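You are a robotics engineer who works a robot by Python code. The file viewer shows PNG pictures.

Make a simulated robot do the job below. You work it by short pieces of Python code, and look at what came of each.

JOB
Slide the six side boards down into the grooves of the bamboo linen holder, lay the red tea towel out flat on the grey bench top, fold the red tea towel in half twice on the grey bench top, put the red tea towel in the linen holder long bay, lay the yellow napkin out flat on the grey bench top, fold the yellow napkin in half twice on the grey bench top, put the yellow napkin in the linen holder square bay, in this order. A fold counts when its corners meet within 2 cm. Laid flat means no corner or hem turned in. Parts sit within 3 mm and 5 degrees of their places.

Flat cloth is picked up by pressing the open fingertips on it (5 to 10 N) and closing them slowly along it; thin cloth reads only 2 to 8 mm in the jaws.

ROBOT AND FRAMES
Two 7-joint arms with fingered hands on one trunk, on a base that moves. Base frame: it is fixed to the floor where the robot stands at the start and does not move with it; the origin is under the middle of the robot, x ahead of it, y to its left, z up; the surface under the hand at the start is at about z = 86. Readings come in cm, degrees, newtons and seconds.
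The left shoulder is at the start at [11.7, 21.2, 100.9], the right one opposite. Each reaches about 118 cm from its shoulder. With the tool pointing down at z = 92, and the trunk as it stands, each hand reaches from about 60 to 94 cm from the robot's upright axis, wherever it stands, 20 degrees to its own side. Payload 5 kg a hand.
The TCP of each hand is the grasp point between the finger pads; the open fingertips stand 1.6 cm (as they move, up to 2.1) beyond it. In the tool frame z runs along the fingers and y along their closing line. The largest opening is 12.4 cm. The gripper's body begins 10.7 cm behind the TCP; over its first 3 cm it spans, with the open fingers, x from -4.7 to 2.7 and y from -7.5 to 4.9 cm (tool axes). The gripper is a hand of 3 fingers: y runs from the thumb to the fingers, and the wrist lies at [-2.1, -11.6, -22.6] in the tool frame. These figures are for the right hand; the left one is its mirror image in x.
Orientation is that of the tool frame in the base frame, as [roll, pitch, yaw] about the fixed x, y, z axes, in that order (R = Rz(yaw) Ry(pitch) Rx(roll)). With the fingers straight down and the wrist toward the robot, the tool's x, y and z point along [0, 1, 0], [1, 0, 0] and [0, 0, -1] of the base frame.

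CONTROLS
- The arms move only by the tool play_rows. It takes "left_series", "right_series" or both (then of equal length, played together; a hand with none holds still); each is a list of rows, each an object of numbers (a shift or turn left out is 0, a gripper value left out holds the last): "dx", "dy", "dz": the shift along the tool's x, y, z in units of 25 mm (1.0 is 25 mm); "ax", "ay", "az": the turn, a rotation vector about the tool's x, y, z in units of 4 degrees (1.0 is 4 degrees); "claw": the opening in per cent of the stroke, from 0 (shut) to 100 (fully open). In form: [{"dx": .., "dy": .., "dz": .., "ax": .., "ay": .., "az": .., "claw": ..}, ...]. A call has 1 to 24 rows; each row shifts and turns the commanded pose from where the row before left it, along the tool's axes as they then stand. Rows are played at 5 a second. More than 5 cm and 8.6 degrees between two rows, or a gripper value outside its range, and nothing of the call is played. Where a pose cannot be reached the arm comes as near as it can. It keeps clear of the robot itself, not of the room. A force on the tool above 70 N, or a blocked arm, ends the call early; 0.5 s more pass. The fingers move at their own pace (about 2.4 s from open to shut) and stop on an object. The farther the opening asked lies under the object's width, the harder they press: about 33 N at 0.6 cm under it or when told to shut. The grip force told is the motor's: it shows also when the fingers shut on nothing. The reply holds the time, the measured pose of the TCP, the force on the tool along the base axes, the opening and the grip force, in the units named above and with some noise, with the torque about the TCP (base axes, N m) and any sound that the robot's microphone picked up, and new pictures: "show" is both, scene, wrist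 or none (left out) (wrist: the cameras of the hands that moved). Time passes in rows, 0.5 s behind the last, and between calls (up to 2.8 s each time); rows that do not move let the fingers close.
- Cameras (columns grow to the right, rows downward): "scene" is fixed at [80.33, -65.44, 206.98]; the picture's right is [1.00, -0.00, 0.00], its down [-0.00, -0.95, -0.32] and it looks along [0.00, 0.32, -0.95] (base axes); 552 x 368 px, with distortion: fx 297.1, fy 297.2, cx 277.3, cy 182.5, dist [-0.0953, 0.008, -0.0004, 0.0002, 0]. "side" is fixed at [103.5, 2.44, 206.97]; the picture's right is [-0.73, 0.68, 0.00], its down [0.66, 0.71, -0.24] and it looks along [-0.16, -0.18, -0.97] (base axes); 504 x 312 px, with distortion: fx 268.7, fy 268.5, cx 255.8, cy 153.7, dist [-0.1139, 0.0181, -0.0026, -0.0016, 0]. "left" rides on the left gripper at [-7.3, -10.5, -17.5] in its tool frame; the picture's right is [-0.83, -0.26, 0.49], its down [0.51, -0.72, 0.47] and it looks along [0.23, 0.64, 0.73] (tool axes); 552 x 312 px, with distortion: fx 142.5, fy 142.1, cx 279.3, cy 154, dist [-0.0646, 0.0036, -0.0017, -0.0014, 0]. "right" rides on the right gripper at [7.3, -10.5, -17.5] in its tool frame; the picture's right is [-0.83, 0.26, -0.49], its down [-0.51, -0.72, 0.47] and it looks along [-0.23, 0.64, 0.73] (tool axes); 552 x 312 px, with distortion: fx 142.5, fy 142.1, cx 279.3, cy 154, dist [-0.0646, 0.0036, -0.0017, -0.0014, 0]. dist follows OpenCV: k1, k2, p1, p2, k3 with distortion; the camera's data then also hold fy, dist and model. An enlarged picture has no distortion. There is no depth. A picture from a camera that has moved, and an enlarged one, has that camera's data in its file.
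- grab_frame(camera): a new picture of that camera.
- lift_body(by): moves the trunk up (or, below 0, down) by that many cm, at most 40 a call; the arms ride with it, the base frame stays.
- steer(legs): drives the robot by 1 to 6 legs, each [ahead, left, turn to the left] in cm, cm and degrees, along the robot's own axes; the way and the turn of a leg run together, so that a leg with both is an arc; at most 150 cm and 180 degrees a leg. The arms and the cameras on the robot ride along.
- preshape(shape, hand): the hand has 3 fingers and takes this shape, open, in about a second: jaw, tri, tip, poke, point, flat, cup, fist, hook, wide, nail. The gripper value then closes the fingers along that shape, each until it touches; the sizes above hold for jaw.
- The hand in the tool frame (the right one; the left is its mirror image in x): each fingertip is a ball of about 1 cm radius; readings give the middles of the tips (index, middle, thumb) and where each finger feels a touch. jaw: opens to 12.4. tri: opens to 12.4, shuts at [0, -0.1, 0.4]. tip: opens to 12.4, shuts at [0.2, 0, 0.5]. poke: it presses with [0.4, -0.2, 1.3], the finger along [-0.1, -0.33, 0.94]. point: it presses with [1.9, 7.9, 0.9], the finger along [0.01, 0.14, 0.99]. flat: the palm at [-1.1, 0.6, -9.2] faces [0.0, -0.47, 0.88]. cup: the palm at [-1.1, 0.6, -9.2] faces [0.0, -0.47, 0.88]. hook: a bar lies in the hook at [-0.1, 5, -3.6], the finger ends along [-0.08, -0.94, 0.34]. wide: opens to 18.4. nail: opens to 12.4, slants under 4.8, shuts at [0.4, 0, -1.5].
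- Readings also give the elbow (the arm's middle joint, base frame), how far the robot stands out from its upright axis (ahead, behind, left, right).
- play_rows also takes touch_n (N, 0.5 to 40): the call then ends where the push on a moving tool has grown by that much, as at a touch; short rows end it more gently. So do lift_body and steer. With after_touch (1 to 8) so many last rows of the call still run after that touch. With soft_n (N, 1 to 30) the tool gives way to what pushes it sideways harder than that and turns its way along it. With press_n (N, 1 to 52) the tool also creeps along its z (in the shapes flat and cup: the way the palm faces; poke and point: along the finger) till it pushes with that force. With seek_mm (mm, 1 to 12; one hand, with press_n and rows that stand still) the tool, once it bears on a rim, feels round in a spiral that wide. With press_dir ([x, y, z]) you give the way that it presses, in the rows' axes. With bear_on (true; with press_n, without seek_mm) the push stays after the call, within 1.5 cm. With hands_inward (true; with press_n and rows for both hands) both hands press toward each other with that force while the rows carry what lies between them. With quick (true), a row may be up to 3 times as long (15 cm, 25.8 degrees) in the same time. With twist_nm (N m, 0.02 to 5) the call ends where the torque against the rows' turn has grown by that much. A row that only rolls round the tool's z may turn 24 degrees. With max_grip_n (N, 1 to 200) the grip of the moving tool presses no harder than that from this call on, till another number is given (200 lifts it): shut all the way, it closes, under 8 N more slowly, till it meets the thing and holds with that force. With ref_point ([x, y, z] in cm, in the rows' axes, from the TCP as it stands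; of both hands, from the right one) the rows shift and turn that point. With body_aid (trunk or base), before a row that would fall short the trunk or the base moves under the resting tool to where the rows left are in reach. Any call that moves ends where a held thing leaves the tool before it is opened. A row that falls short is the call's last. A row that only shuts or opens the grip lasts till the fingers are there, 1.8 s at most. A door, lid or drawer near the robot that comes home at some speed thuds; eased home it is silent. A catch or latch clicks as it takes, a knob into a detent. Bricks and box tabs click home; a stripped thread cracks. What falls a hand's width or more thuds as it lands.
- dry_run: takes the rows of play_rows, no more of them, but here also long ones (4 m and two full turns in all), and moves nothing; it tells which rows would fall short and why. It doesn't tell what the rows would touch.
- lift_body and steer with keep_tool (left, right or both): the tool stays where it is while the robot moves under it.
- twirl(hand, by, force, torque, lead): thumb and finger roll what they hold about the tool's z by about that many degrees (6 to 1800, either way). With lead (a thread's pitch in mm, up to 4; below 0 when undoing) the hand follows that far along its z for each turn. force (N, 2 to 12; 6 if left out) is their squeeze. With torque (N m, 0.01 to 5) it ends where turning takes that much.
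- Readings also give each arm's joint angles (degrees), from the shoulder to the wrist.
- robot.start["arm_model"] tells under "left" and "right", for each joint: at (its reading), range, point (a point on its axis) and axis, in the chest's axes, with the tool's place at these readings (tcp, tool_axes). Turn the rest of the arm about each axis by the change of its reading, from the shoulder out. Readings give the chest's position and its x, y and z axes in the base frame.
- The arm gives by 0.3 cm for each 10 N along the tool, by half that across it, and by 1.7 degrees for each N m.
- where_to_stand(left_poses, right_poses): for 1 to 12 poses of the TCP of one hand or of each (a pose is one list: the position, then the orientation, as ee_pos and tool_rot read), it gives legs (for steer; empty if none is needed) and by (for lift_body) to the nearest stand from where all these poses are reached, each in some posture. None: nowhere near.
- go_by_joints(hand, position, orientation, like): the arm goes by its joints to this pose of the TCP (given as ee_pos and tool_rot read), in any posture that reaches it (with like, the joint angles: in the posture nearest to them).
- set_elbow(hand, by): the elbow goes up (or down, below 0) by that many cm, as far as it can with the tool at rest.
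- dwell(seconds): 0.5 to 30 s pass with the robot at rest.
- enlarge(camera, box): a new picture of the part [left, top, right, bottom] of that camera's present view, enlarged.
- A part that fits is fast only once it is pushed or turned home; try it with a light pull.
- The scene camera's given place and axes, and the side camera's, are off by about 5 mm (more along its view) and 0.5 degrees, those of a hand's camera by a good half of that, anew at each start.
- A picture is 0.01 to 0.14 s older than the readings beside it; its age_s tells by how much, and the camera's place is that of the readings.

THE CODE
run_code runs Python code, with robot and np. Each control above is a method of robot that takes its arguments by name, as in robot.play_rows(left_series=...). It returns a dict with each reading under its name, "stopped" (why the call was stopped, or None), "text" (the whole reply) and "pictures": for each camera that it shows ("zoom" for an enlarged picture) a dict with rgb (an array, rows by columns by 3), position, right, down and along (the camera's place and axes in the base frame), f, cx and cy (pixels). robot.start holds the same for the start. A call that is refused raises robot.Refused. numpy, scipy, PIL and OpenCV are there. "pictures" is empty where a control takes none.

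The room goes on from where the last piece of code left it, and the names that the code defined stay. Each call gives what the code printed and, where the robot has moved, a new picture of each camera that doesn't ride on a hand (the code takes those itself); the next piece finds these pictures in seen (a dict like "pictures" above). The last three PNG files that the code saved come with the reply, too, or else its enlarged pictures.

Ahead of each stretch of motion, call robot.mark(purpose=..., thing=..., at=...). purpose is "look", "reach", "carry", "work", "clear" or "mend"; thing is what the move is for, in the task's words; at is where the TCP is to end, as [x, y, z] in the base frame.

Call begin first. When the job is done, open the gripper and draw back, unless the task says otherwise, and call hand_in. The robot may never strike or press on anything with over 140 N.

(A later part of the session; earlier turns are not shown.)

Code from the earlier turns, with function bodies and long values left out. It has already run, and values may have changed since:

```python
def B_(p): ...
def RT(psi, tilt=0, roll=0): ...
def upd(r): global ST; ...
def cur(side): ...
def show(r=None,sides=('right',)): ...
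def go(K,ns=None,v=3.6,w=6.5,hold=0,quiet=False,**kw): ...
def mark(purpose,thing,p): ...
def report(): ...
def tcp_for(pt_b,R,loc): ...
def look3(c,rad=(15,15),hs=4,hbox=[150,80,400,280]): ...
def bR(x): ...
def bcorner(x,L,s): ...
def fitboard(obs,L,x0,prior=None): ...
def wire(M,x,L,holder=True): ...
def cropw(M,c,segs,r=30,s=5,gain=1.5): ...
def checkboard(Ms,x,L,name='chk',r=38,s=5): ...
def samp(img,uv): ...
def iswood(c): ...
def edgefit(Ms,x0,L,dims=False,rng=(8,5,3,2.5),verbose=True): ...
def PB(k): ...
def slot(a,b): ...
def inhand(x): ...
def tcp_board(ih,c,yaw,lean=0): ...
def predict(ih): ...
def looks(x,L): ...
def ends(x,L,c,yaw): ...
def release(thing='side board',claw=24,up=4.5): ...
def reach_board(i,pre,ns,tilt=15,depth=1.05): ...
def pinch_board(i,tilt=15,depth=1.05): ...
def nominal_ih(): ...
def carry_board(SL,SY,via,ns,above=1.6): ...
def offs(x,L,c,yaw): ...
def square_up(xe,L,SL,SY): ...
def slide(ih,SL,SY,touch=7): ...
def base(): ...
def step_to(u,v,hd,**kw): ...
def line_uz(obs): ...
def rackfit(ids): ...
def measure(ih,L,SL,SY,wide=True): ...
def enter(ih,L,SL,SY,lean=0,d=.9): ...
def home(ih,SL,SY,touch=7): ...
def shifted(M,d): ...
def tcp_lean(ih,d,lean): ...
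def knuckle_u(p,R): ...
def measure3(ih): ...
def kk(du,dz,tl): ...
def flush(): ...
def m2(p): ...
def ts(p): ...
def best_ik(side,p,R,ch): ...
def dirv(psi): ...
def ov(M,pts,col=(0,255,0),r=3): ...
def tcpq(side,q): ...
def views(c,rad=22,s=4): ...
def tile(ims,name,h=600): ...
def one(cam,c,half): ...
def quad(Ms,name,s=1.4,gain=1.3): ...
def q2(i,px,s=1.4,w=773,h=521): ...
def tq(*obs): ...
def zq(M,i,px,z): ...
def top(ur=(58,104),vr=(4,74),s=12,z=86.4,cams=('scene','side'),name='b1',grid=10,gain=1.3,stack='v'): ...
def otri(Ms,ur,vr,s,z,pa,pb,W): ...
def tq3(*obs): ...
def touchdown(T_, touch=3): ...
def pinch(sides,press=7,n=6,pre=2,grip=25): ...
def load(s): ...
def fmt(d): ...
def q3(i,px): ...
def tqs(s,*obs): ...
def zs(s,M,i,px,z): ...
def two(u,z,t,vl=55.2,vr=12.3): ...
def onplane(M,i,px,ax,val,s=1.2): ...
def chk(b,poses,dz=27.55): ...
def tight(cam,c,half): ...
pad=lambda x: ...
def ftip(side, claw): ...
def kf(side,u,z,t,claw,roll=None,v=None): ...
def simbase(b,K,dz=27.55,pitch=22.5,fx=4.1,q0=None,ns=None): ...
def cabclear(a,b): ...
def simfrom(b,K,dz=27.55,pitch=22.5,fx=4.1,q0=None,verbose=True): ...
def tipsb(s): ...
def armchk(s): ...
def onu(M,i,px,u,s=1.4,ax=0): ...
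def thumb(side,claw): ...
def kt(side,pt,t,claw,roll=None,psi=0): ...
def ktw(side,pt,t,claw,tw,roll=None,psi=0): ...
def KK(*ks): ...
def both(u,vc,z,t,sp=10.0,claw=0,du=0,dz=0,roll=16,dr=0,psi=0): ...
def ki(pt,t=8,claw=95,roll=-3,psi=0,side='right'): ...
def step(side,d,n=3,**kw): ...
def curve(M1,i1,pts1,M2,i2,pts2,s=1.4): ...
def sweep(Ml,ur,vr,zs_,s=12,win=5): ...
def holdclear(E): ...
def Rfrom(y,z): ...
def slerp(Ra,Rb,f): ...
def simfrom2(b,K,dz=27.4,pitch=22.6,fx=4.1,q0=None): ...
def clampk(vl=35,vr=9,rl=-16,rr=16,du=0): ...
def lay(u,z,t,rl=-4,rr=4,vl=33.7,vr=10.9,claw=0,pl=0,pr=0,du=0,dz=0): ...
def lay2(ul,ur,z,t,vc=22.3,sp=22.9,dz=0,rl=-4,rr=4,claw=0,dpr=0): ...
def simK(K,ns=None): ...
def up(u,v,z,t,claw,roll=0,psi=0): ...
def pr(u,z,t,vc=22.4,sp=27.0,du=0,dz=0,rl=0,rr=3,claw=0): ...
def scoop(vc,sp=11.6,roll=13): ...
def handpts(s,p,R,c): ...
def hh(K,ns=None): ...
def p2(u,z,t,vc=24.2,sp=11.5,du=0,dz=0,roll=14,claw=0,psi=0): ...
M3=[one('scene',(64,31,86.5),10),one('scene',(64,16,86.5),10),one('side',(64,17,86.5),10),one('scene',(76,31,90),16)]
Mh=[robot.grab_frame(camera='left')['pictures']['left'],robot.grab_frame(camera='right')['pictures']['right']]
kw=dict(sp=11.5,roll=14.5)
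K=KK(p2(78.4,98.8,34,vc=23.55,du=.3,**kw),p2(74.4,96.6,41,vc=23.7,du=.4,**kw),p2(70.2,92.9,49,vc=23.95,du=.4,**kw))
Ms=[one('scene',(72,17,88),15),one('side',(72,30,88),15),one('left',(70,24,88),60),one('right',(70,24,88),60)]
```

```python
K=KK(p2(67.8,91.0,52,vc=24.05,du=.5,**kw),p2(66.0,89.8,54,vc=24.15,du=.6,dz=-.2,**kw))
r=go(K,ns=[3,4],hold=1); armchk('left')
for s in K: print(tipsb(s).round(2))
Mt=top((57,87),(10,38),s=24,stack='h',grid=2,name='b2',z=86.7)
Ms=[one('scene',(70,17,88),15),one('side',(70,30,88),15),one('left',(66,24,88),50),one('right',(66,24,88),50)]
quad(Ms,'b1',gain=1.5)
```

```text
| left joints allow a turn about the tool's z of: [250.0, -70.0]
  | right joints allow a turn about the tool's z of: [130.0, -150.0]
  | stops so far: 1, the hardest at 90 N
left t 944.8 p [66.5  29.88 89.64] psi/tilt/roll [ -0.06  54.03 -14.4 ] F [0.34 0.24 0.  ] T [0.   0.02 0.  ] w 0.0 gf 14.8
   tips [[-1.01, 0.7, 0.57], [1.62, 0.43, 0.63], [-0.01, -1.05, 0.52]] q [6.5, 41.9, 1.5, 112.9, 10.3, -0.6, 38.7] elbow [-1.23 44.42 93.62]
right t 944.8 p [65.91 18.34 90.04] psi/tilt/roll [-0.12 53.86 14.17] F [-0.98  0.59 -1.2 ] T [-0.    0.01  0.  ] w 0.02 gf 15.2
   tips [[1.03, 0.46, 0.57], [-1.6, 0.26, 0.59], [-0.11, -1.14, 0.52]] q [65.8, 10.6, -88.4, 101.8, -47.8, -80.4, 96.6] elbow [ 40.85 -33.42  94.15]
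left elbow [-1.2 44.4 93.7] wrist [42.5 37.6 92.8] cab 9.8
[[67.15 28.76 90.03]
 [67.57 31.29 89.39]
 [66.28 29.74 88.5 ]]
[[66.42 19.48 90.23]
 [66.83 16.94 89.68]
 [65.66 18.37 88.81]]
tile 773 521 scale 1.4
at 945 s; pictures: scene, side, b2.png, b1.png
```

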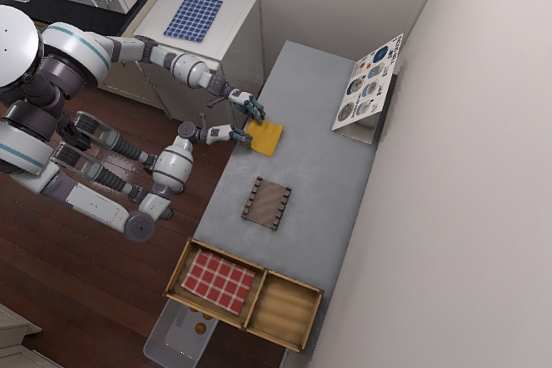

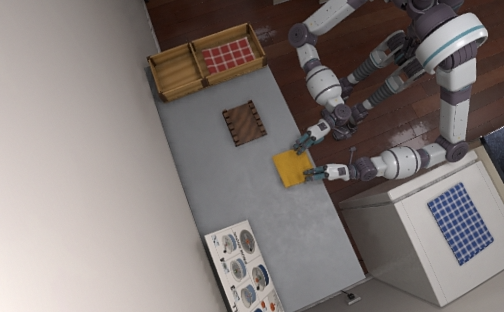

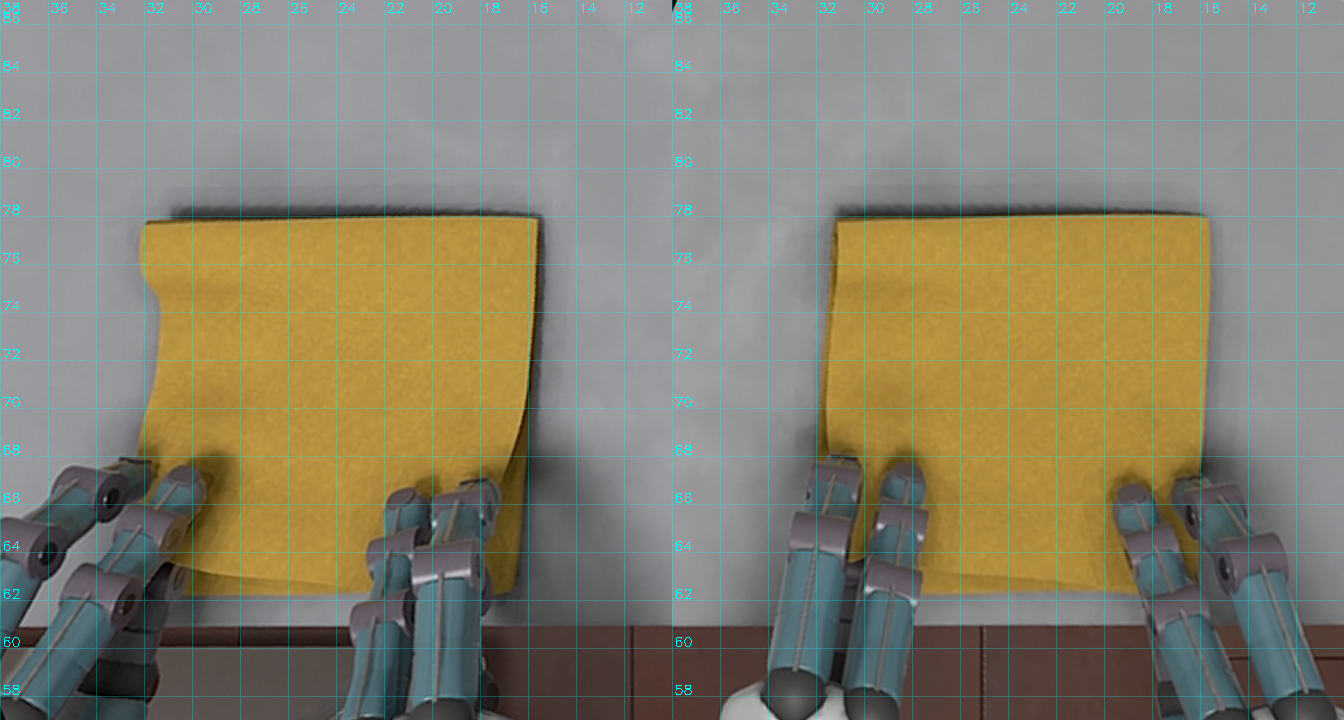

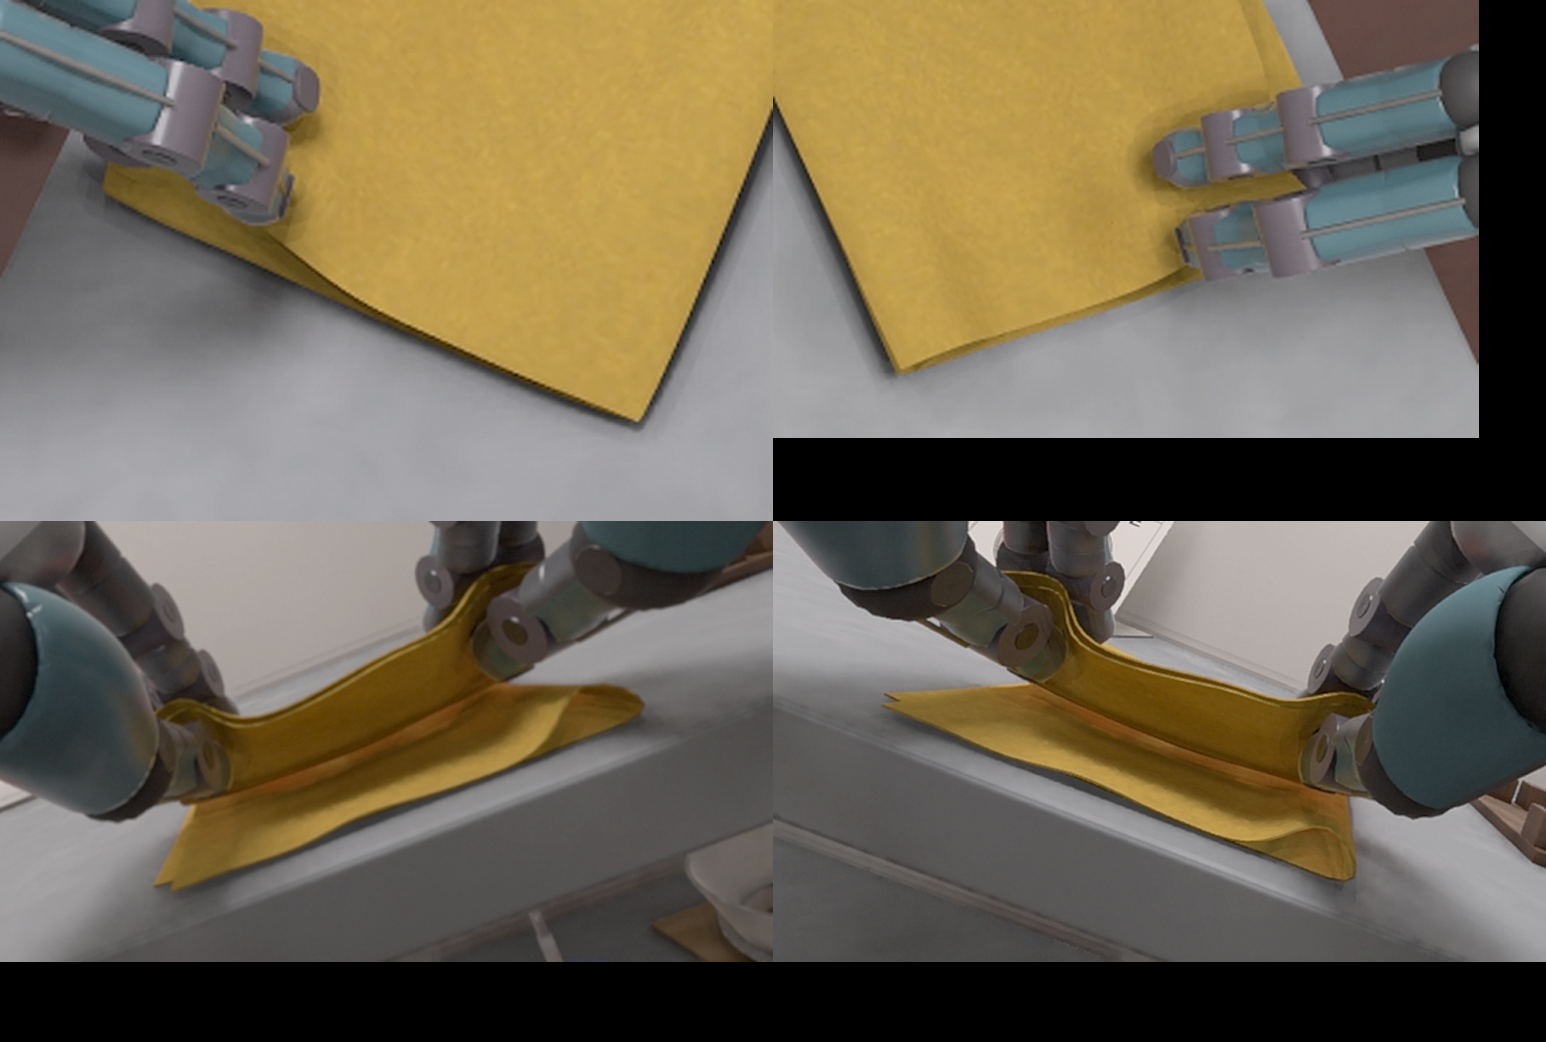

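```python
ROLL={'left':-14.5,'right':14.5}
K={'left':[kt('left',(65.85,29.8,88.3),54,0),kt('left',(65.85,29.8,88.25),54,20),kt('left',(62,30.3,88.25),54,26),kt('left',(58.8,30.9,88.8),54,30)],
   'right':[kt('right',(65.55,18.4,88.8),54,0),kt('right',(65.55,18.4,88.8),54,20),kt('right',(61.7,18.0,88.8),54,26),kt('right',(58.8,17.5,89.1),54,30)]}
hh(K,[2,4,5,3])
mark('clear','yellow napkin',(60.3,24,91.5))
r=go(K,ns=[2,4,5,3],hold=3,quiet=True)
Mt=top((57,83),(10,38),s=24,stack='h',grid=2,name='b2',z=86.7)
Ms=[one('scene',(64,31,87),10),one('side',(64,31,87),10),one('left',(63,24,87),40),one('right',(63,24,87),40)]
quad(Ms,'b1',gain=1.5)
```

```text
hand-hand gap [1.6 1.7 1.8 1.8 1.8 1.8 1.8 1.9 2.  2.2 2.5 2.7 3.1 3.5 3.8] worst [1.64 0.   0.  ]
tile 773 521 scale 1.4
at 948 s; pictures: scene, side, b2.png, b1.png
```

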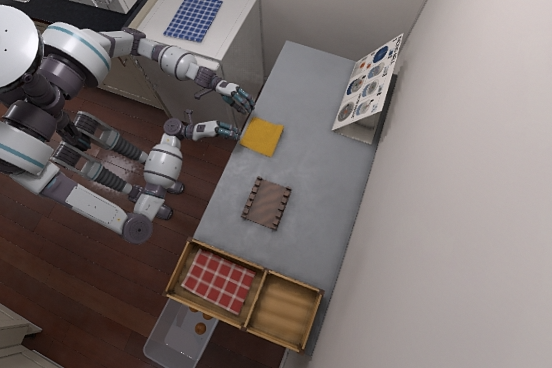

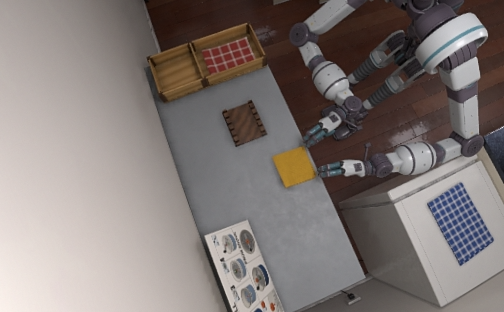

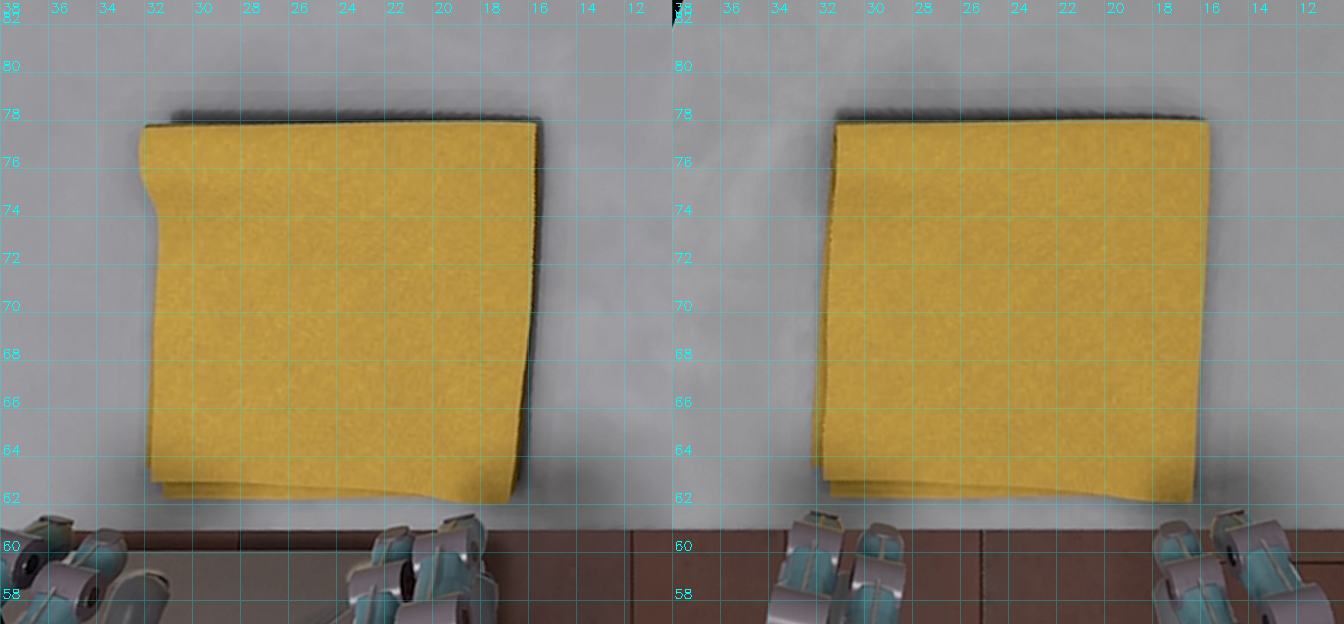

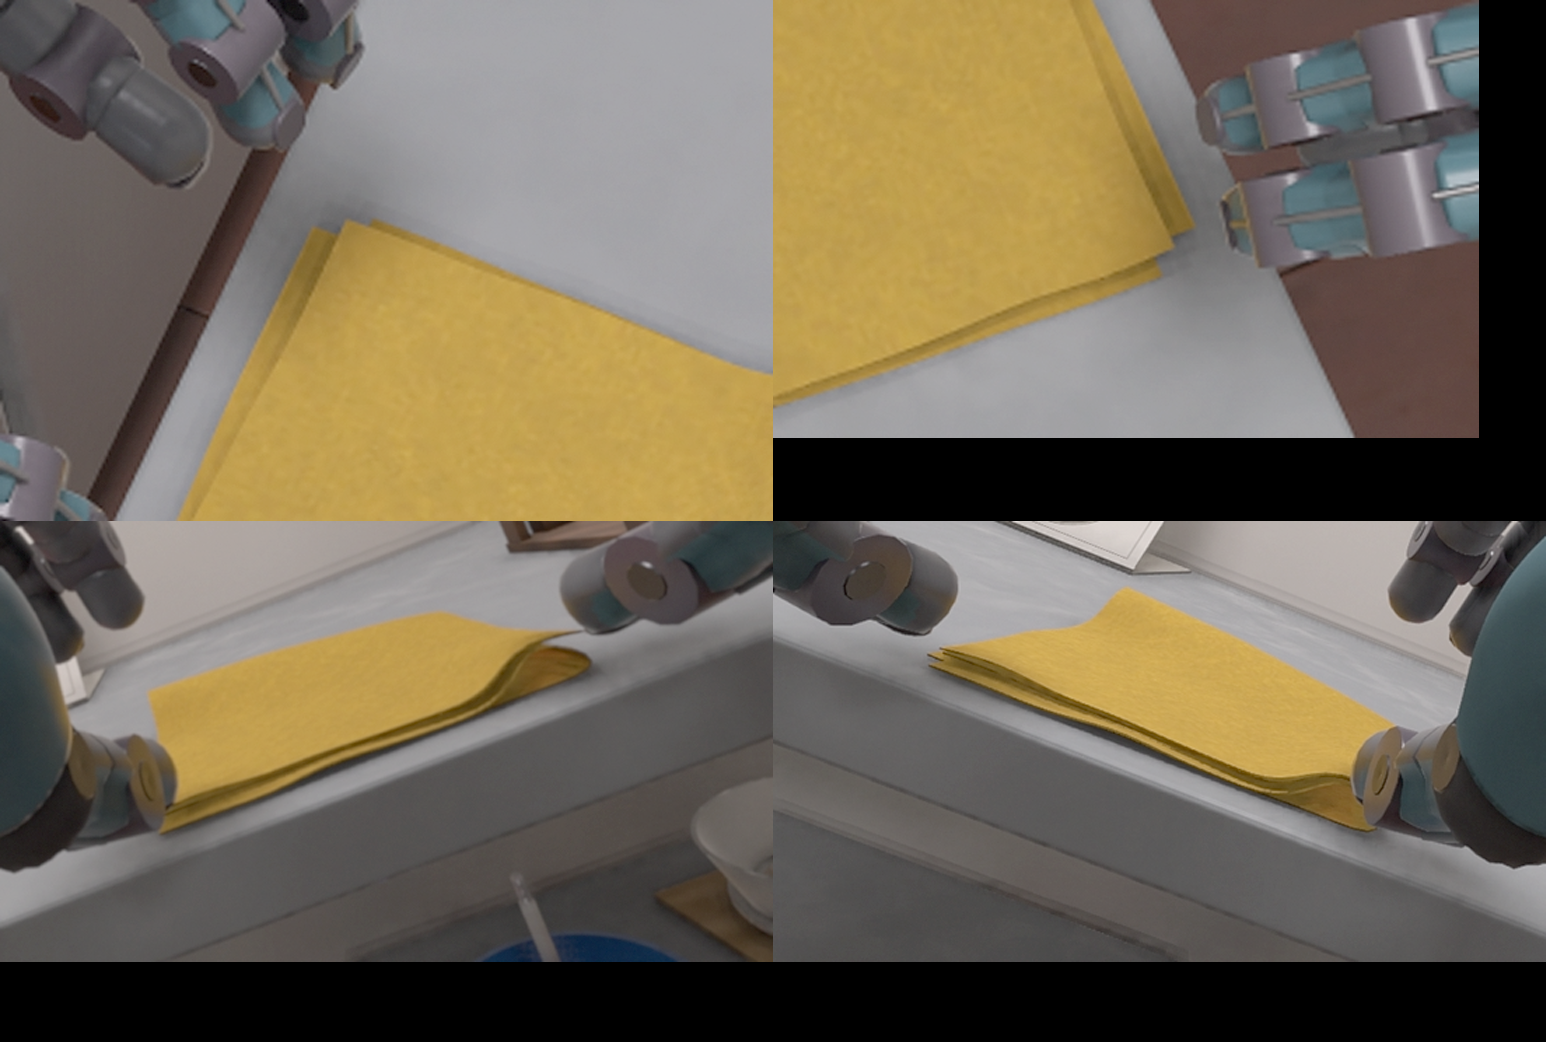

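```python
c1=tqs(1.4,(Ms[0],0,(313,229)),(Ms[1],1,(1193,229)))[0]; c2=tqs(1.4,(Ms[0],0,(347,221)),(Ms[1],1,(1173,248)))[0]; c3=tqs(1.4,(Ms[0],0,(375,220)),(Ms[1],1,(1161,277)))[0]
print(c1,c2,c3,[round(float(np.linalg.norm(a-b)),2) for a,b in ((c1,c2),(c1,c3),(c2,c3))])
def kff(side,pt,t,claw,roll=0,psi=0):
    R=RT(psi,t,roll); g=1 if side=='right' else -1
    return (tcp_for(pt,R,(-0.35*g,1+0.0617*claw,0.48)),R,claw)
KR=[kff('right',(62.5,19.5,92.3),52,55,8,6),kff('right',(64.5,22.5,89.6),49,70,1,14),kff('right',(68,23.3,88.3),48,70,0,15)]
KL=[kt('left',(56.8,31.2,85.5),60,45),kt('left',(56.3,30.6,81),70,62),kt('left',(58.3,30.0,79.6),76,62)]
K={'right':KR,'left':KL}; ns=[4,4,3]; simK(K,ns); tr=hh(K,ns)
for s in K:
    print(s,[ (tr[s][0][i]+B_(tr[s][1][i]@thumb(s,tr[s][2][i])))[[0,2]].round(1).tolist() for i in range(0,len(tr[s][0]))])
    print(s,[ (tr[s][0][i]+B_(tr[s][1][i]@ftip(s,tr[s][2][i])))[[0,2]].round(1).tolist() for i in range(0,len(tr[s][0]))])
K2={'right':KR+[kff('right',(62,23.3,87.5),48,70,0,15)]*3+[kff('right',(62,22.8,88.8),49,68,3,12),kf('right',61.3,89.6,58,62,14,v=19),kt('right',(58.8,18.5,79.6),76,62)],
    'left':KL+[KL[-1],kt('left',(59.4,29.8,83.5),76,30),kt('left',(59.3,29.8,86),70,0)]+[kt('left',(59.3,29.8,86),70,0)]*3}
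simK(K2); hh(K2)
```

```text
[62.18 31.46 86.1 ] [62.98 31.74 86.54] [63.45 32.25 86.09] [0.95, 1.49, 0.83]
right [4 4 3] err 0.00 marg 27 cab 37.7 hold 23 [ 49.   4. -73.  96. -52. -65.  76.] [ 30. -29.  87.]
left [4 4 3] err 0.00 marg 24 cab 9.7 hold 68 [  0.  27.   6. 102.   5.  35.  29.] [-7. 35. 88.]
hand-hand gap [4.1 3.8 3.4 3.  2.8 2.8 3.1 3.7 4.4 4.8 4.4 4.2] worst [2.8 0.  0. ]
right [[58.5, 89.2], [58.1, 88.5], [57.6, 87.5], [57.1, 86.5], [56.8, 85.4], [56.7, 84.5], [56.8, 83.4], [57.0, 82.4], [57.3, 81.6], [58.4, 81.1], [59.9, 80.6], [60.7, 80.4]]
right [[62.5, 93.5], [62.6, 93.4], [62.6, 93.1], [62.6, 92.6], [62.8, 92.2], [63.1, 91.6], [63.6, 90.8], [64.2, 90.1], [64.8, 89.6], [65.9, 89.0], [67.5, 88.5], [68.4, 88.3]]
left [[58.6, 89.0], [58.2, 88.4], [57.7, 87.5], [57.2, 86.5], [56.8, 85.5], [56.5, 84.4], [56.4, 83.2], [56.3, 82.0], [56.3, 81.0], [56.9, 80.4], [57.8, 79.9], [58.3, 79.6]]
left [[62.4, 93.4], [62.2, 93.2], [61.9, 92.9], [61.4, 92.4], [61.1, 91.9], [60.8, 91.5], [60.5, 90.9], [60.3, 90.4], [60.1, 90.1], [60.3, 89.6], [60.8, 89.2], [61.2, 89.0]]
right [2 2 2 3 2 1 2 2 3] err 0.00 marg 27 cab 37.0 hold 23 [ 43.   8. -77.  89. -95. -68. 108.] [ 25. -32.  84.]
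left [2 2 2 3 2 1 2 2 3] err 0.00 marg 24 cab 9.7 hold 68 [ -2.  31.   7. 109.   6.  24.  31.] [-8. 37. 90.]
hand-hand gap [4.1 3.4 2.8 3.2 4.4 4.6 4.2 3.9 3.  3.  2.8 2.8 0.6 1.1 1.7 2.  2.  1.3 2.2 3.4] worst [0.61 0.   0.  ]
at 948 s; pictures: none, as the robot has not moved
```

```python
KR=[kff('right',(62.5,19.5,92.3),52,55,8,6),kff('right',(64.5,22.7,89.8),49,70,2,15),kff('right',(68,23.7,88.3),47,70,1,17)]
K={'right':KR,'left':KL}; hh(K,ns)
mark('reach','yellow napkin',KR[-1][0])
r=go(K,ns=ns,hold=1,quiet=True)
t=np.radians(47); PD=[0,-float(np.sin(t)),float(np.cos(t))]
r=upd(robot.play_rows(right_series=[{'dx':0.}]*6,press_n=3.5,press_dir=PD)); show(r); print(tipsb('right').round(2),tipsb('left').round(2))
mark('work','yellow napkin',cur('right')[0]+(-5.6,0,0))
r=upd(robot.play_rows(right_series=step('right',(-5.6,0,0),9),press_n=3.5,press_dir=PD)); show(r); print(tipsb('right').round(2))
Mt=top((53,79),(10,38),s=24,stack='h',grid=2,name='b2',z=86.7)
Ms=[one('scene',(60,24,86),18),one('side',(60,24,86),18),one('left',(59,24,85),45),one('right',(59,26,85),45)]
quad(Ms,'b1',gain=1.6)
```

```text
hand-hand gap [4.1 3.8 3.3 2.9 2.8 2.9 3.4 4.1 4.9 4.7 4.6 4.4] worst [2.8 0.  0. ]
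  | right joints allow a turn about the tool's z of: [130.0, -130.0]
  | stops so far: 1, the hardest at 90 N
right t 952.8 p [64.29 23.08 83.78] psi/tilt/roll [17.04 46.99  1.17] F [0.15 0.17 0.  ] T [-0.02  0.02  0.01] w 8.84 gf 0.1
   tips [[0.92, 5.31, 0.56], [-1.63, 5.38, 0.47], [-0.02, -5.51, 0.42]] q [66.6, 7.2, -91.4, 96.3, -40.3, -74.5, 90.8] elbow [ 41.25 -30.88  94.63]
[[67.86 25.15 87.29]
 [68.63 22.72 87.37]
 [61.   22.06 79.46]] [[60.78 29.01 88.99]
 [61.34 31.28 88.79]
 [58.45 29.83 79.52]]
  | right joints allow a turn about the tool's z of: [130.0, -140.0]
  | stops so far: 1, the hardest at 90 N
right t 955.1 p [58.61 23.01 83.49] psi/tilt/roll [16.92 47.39  1.33] F [1.38 0.86 5.3 ] T [ 0.03 -0.16  0.  ] w 8.83 gf 0.0
   tips [[0.79, 5.23, 0.52], [-1.6, 5.46, 0.51], [-0.02, -5.51, 0.42]] q [62.6, 7.1, -92.6, 100.5, -44.3, -78.5, 88.8] elbow [ 38.75 -30.86  92.35]
[[62.11 24.92 87.  ]
 [62.99 22.68 87.14]
 [55.34 22.   79.15]]
tile 773 521 scale 1.4
at 956 s; pictures: scene, side, b2.png, b1.png
```

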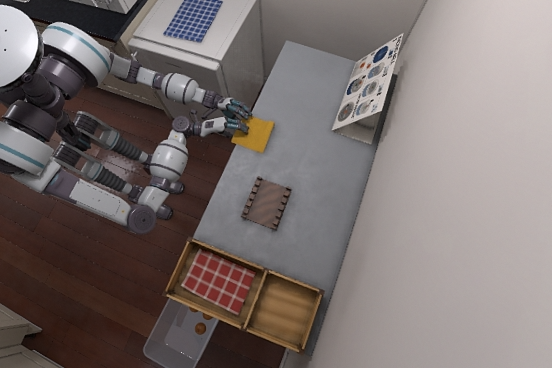

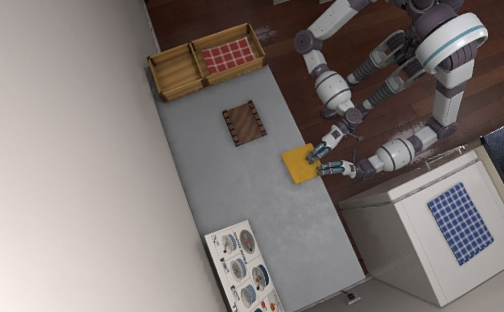

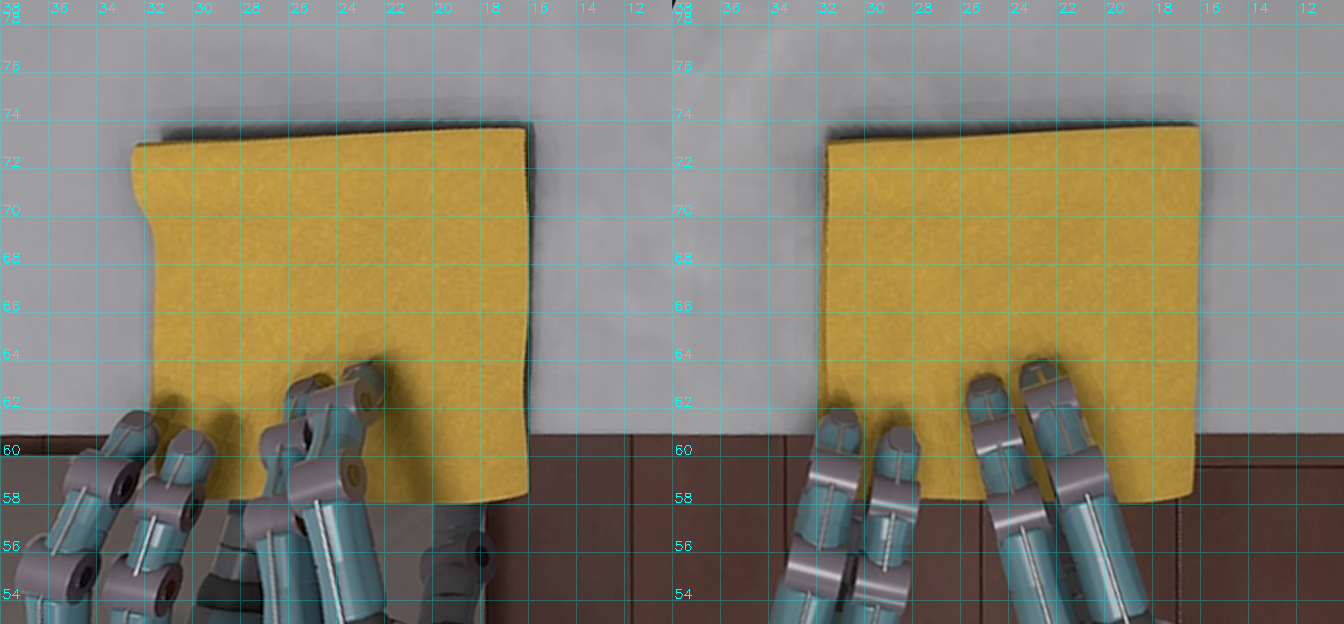

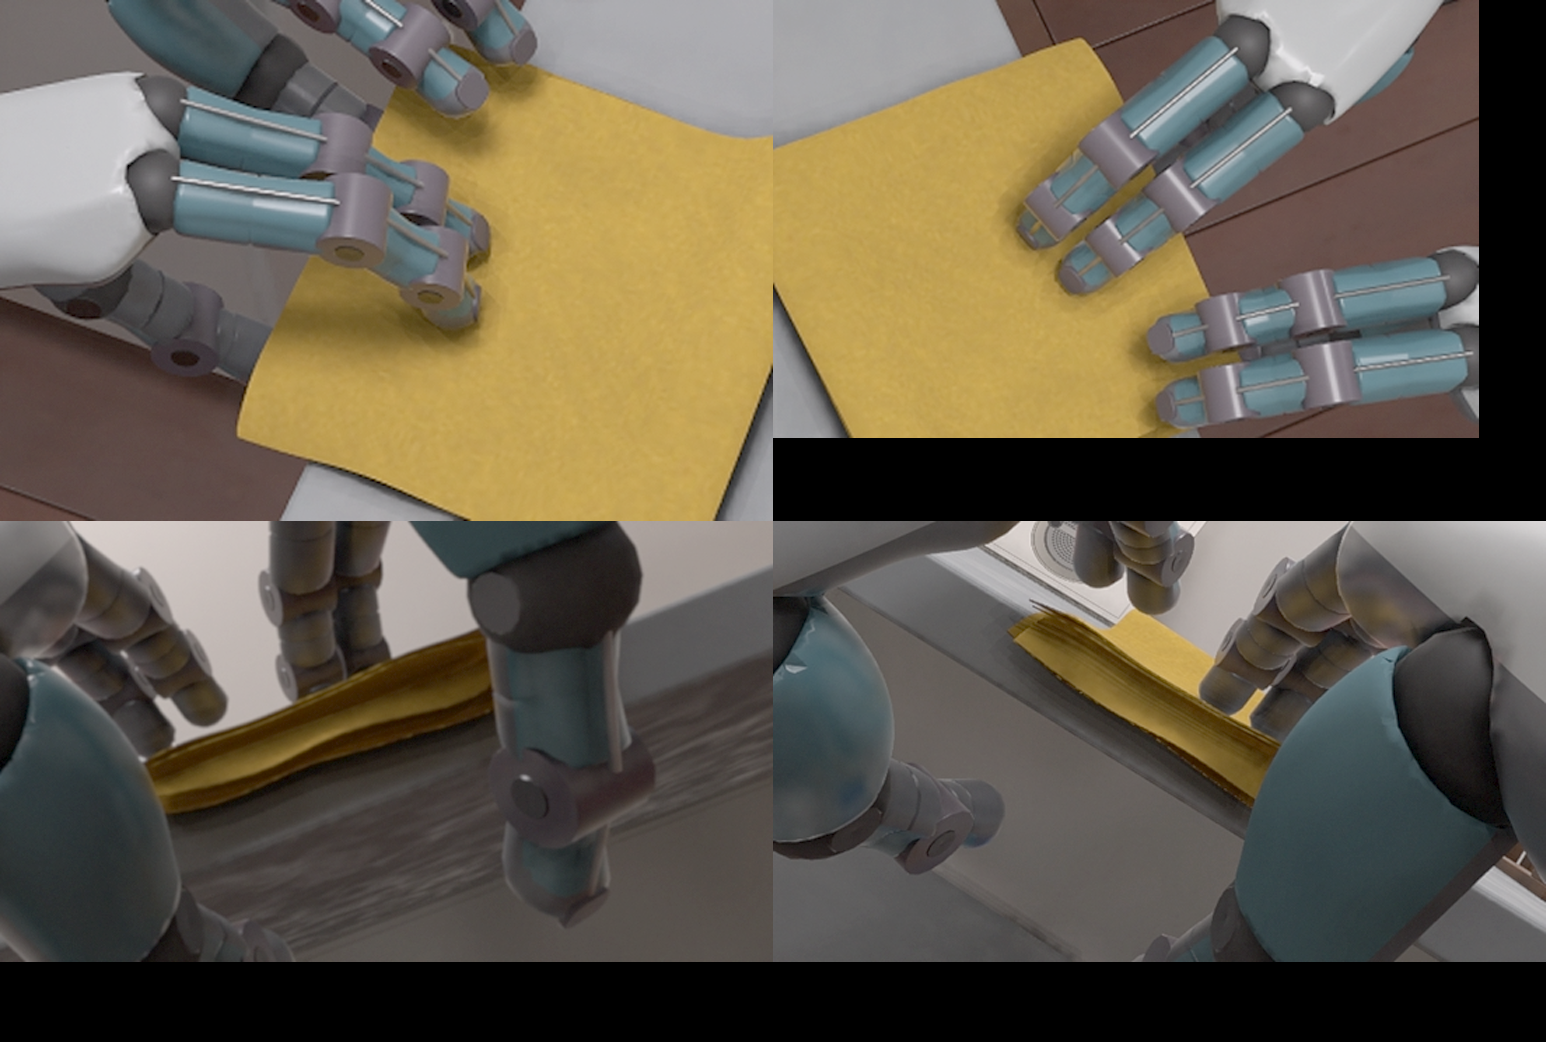

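```python
r=upd(robot.play_rows(right_series=step('right',(-0.95,0,0),3),press_n=3.5,press_dir=PD)); print(tipsb('right').round(2))
Mt=top((53,79),(10,38),s=24,stack='h',grid=2,name='b2',z=86.7)
Ms=[tight('right',(58.5,30,85),18),tight('left',(58.5,27,85),26),one('scene',(58,17,86),10),one('side',(58,17,86),10)]
quad(Ms,'b1',gain=1.9)
```

```text
[[61.05 25.14 87.03]
 [61.83 22.75 87.06]
 [54.37 22.1  79.22]]
tile 773 521 scale 1.4
at 957 s; pictures: scene, side, b2.png, b1.png
```

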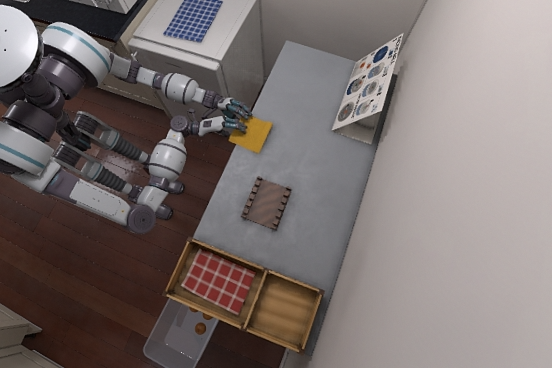

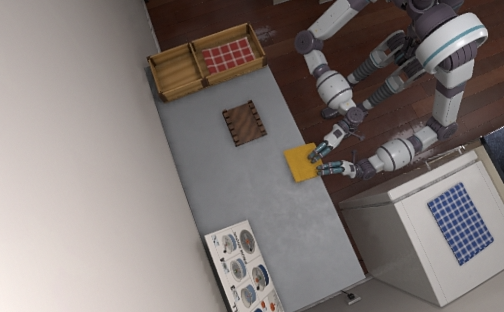

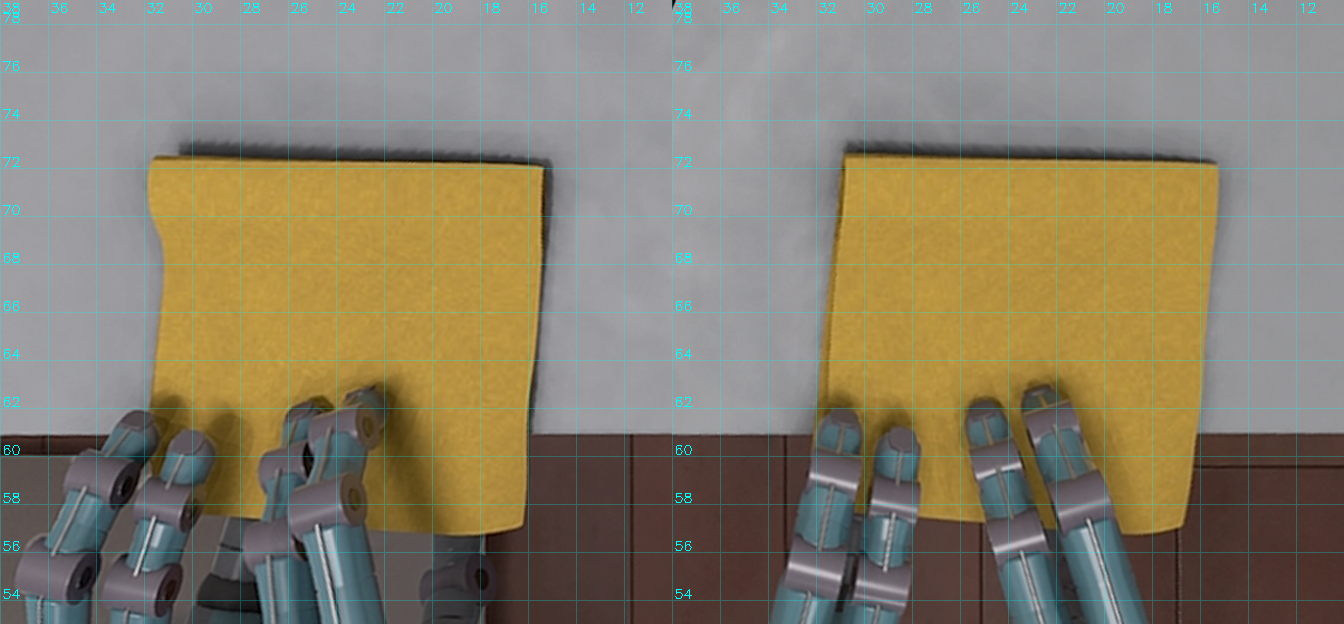

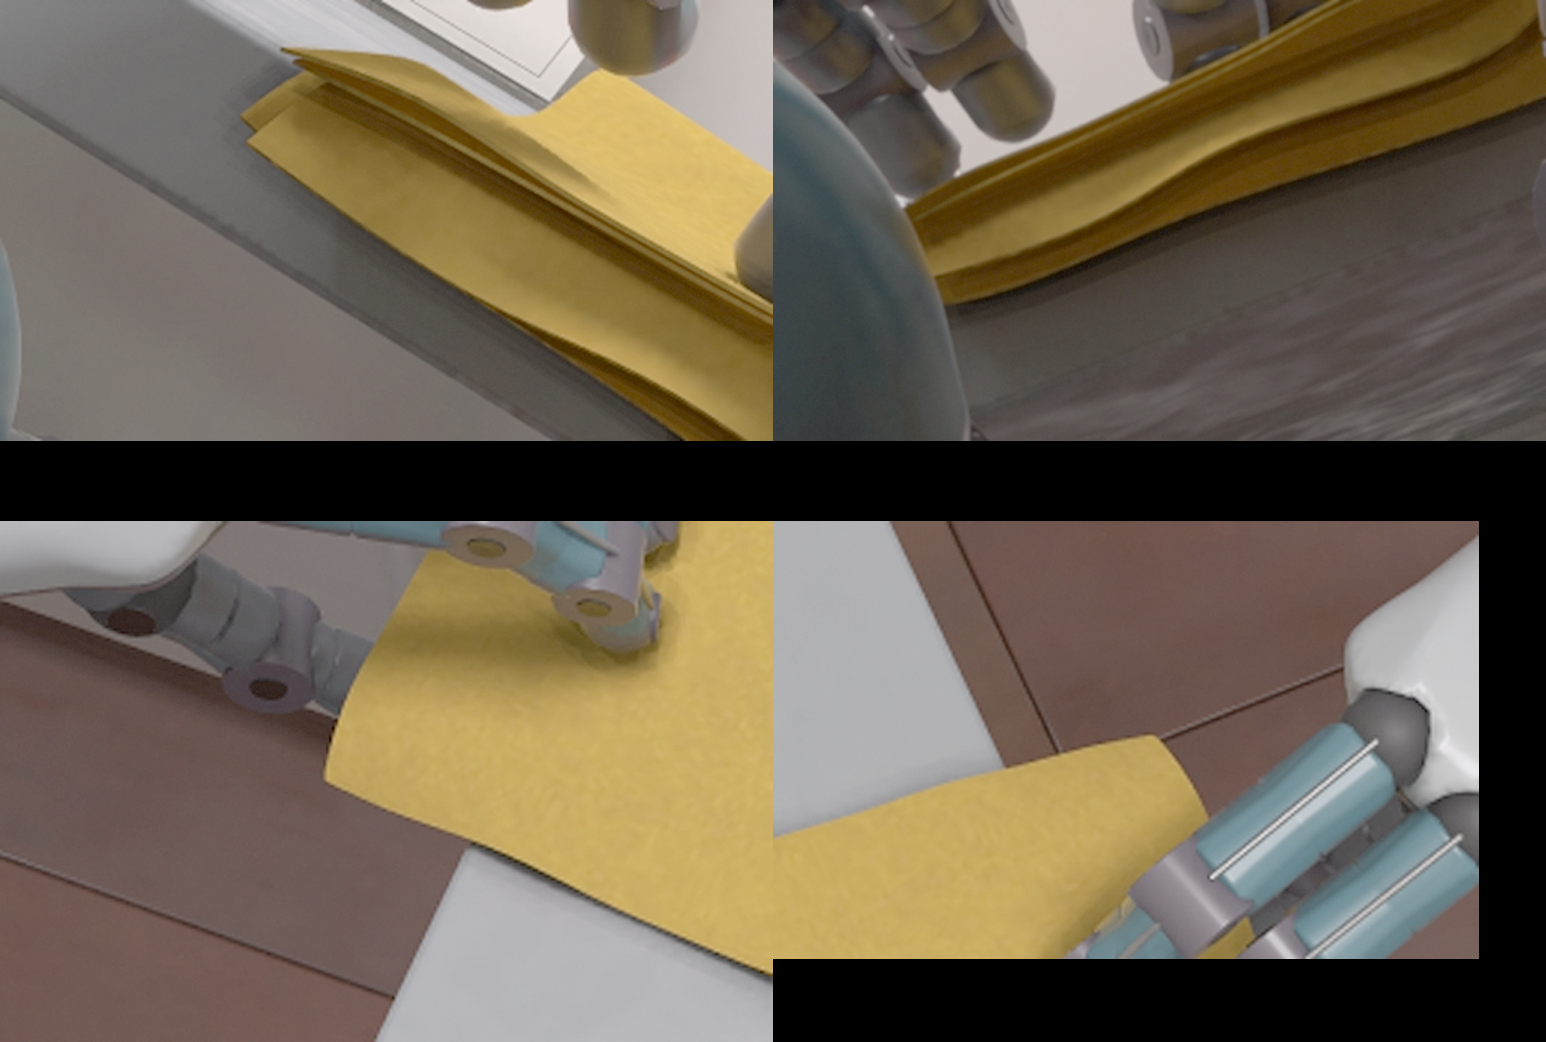

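```python
for nm,px,vs in (('bottom',(241,120),(32,32.5)),('second',(248,141),(31.3,31.8)),('top',(281,49),(31.7,32.2))):
    print(nm,[onu(Ms[0],0,px,v,ax=1) for v in vs])
# hem of lowest layer near the thumb from the left camera
for u in (58,58.7,59.4): print(u,onu(Ms[1],1,(960,302),u),onu(Ms[1],1,(1100,258),u),onu(Ms[1],1,(1400,140),u))
curve(Ms[1],1,[(960,302),(1100,258)],Ms[0],0,[(241,120),(350,215),(480,298),(685,440)])
```

```text
bottom [array([57.45, 32.  , 85.14]), array([58.74, 32.5 , 84.98])]
second [array([56.17, 31.3 , 85.13]), array([57.49, 31.8 , 84.95])]
top [array([56.62, 31.7 , 86.24]), array([57.91, 32.2 , 86.15])]
58 [58.   30.61 84.56] [58.   28.06 84.38] [58.   22.58 84.39]
58.7 [58.7  30.74 84.77] [58.7  28.1  84.58] [58.7  22.42 84.59]
59.4 [59.4  30.86 84.98] [59.4  28.14 84.78] [59.4  22.27 84.79]
(960, 302) [58.53 30.71 84.72] 0.008
(1100, 258) [58.76 28.09 84.6 ] 0.015
at 957 s; pictures: none, as the robot has not moved
```

```python
v=29.9
KL=[kt('left',(59.4,v,81.8),77,46),kt('left',(59.55,v,84.0),77,30),kt('left',(59.6,v,85.5),76,17)]
p,R=cur('right'); hh({'left':KL,'right':[(p,R,70)]*3},[3,3,3])
mark('reach','yellow napkin',KL[-1][0])
r=go({'left':KL},ns=[3,3,3],hold=1); print(tipsb('left').round(2))
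Ms=[tight('right',(58.5,30,86),18),tight('left',(58.5,27,86),26)]
quad(Ms,'b1',gain=1.9)
```

```text
hand-hand gap [2.2 2.2 2.4 2.5 2.5 2.5 2.4 2.4 2.4 2.4] worst [2.22 2.   2.  ]
  | left joints allow a turn about the tool's z of: [200.0, -50.0]
  | stops so far: 1, the hardest at 90 N
left t 959.2 p [59.66 29.95 87.71] psi/tilt/roll [  1.1   76.42 -15.51] F [0.73 0.61 0.8 ] T [ 0.06 -0.05 -0.03] w 3.11 gf 0.0
   tips [[-0.81, 2.16, 0.55], [1.57, 2.04, 0.45], [0.0, -3.09, 0.31]] q [0.2, 27.1, 8.0, 105.4, 2.9, 32.1, 31.7] elbow [-7.23 34.57 88.3 ]
[[60.49 29.04 89.74]
 [60.94 31.37 89.49]
 [59.22 29.86 84.64]]
tile 773 521 scale 1.4
at 959 s; pictures: scene, side, b1.png
```

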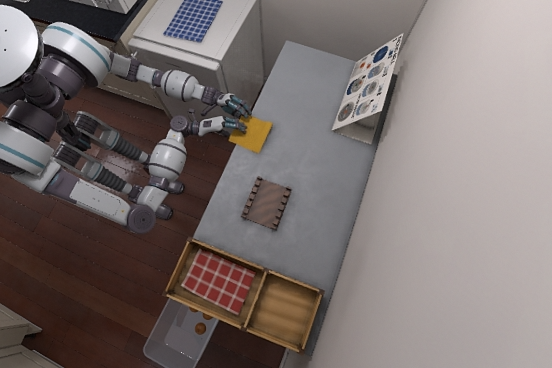

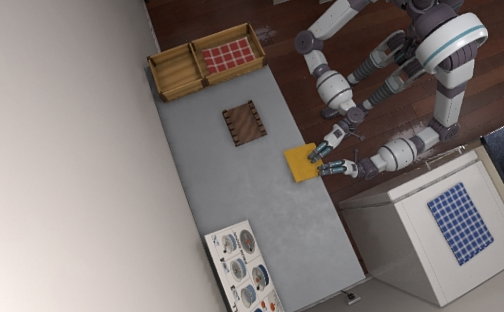

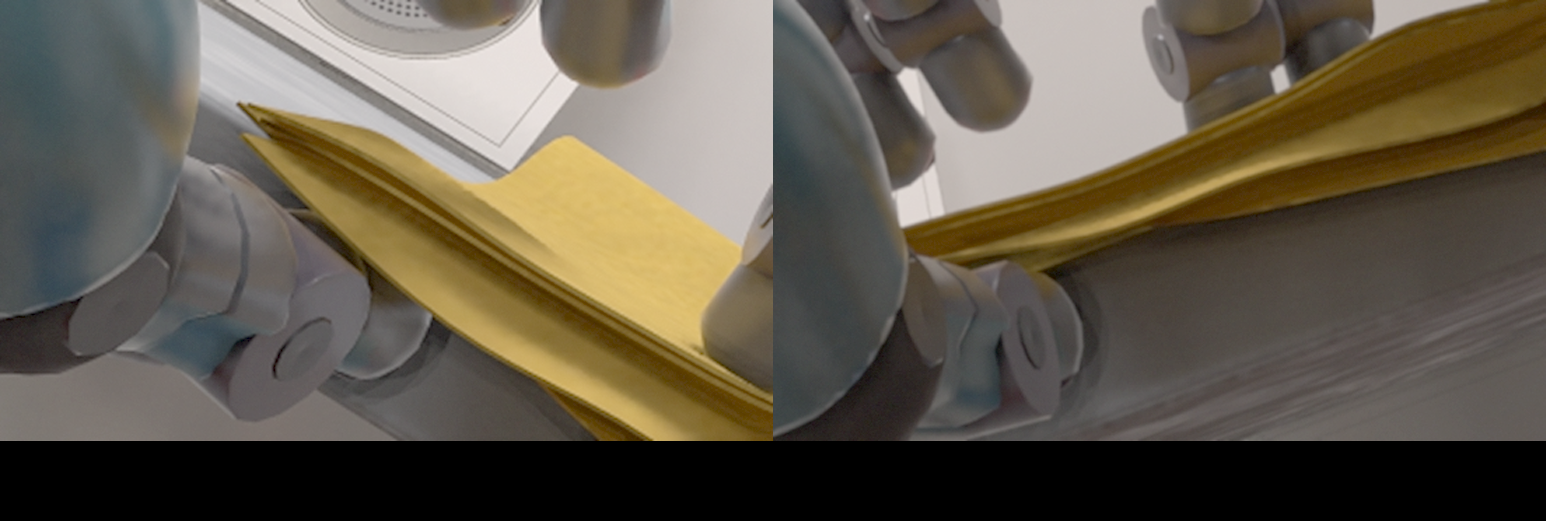

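```python
KL=[kt('left',(59.1,v,85.3),76,33),kt('left',(59.15,v,86.0),75,22)]
r=go({'left':KL},ns=[2,3],hold=1); print(tipsb('left').round(2))
Ms=[tight('right',(58.5,30.5,86.5),14),tight('left',(58.5,28,86.5),20)]
quad(Ms,'b1',gain=2.0)
```

```text
| left joints allow a turn about the tool's z of: [210.0, -40.0]
  | stops so far: 1, the hardest at 90 N
left t 960.9 p [59.46 30.09 88.51] psi/tilt/roll [ -0.45  75.07 -14.11] F [-0.01 -0.54  0.1 ] T [-0.02 -0.01 -0.03] w 2.59 gf 0.0
   tips [[-0.87, 2.28, 0.47], [1.53, 2.3, 0.48], [0.0, -2.5, 0.41]] q [-0.8, 28.3, 8.3, 107.4, 3.1, 29.6, 32.4] elbow [-7.72 35.72 88.91]
[[60.28 29.12 90.65]
 [60.88 31.45 90.52]
 [59.2  29.99 85.99]]
tile 773 521 scale 1.4
at 961 s; pictures: scene, side, b1.png
```

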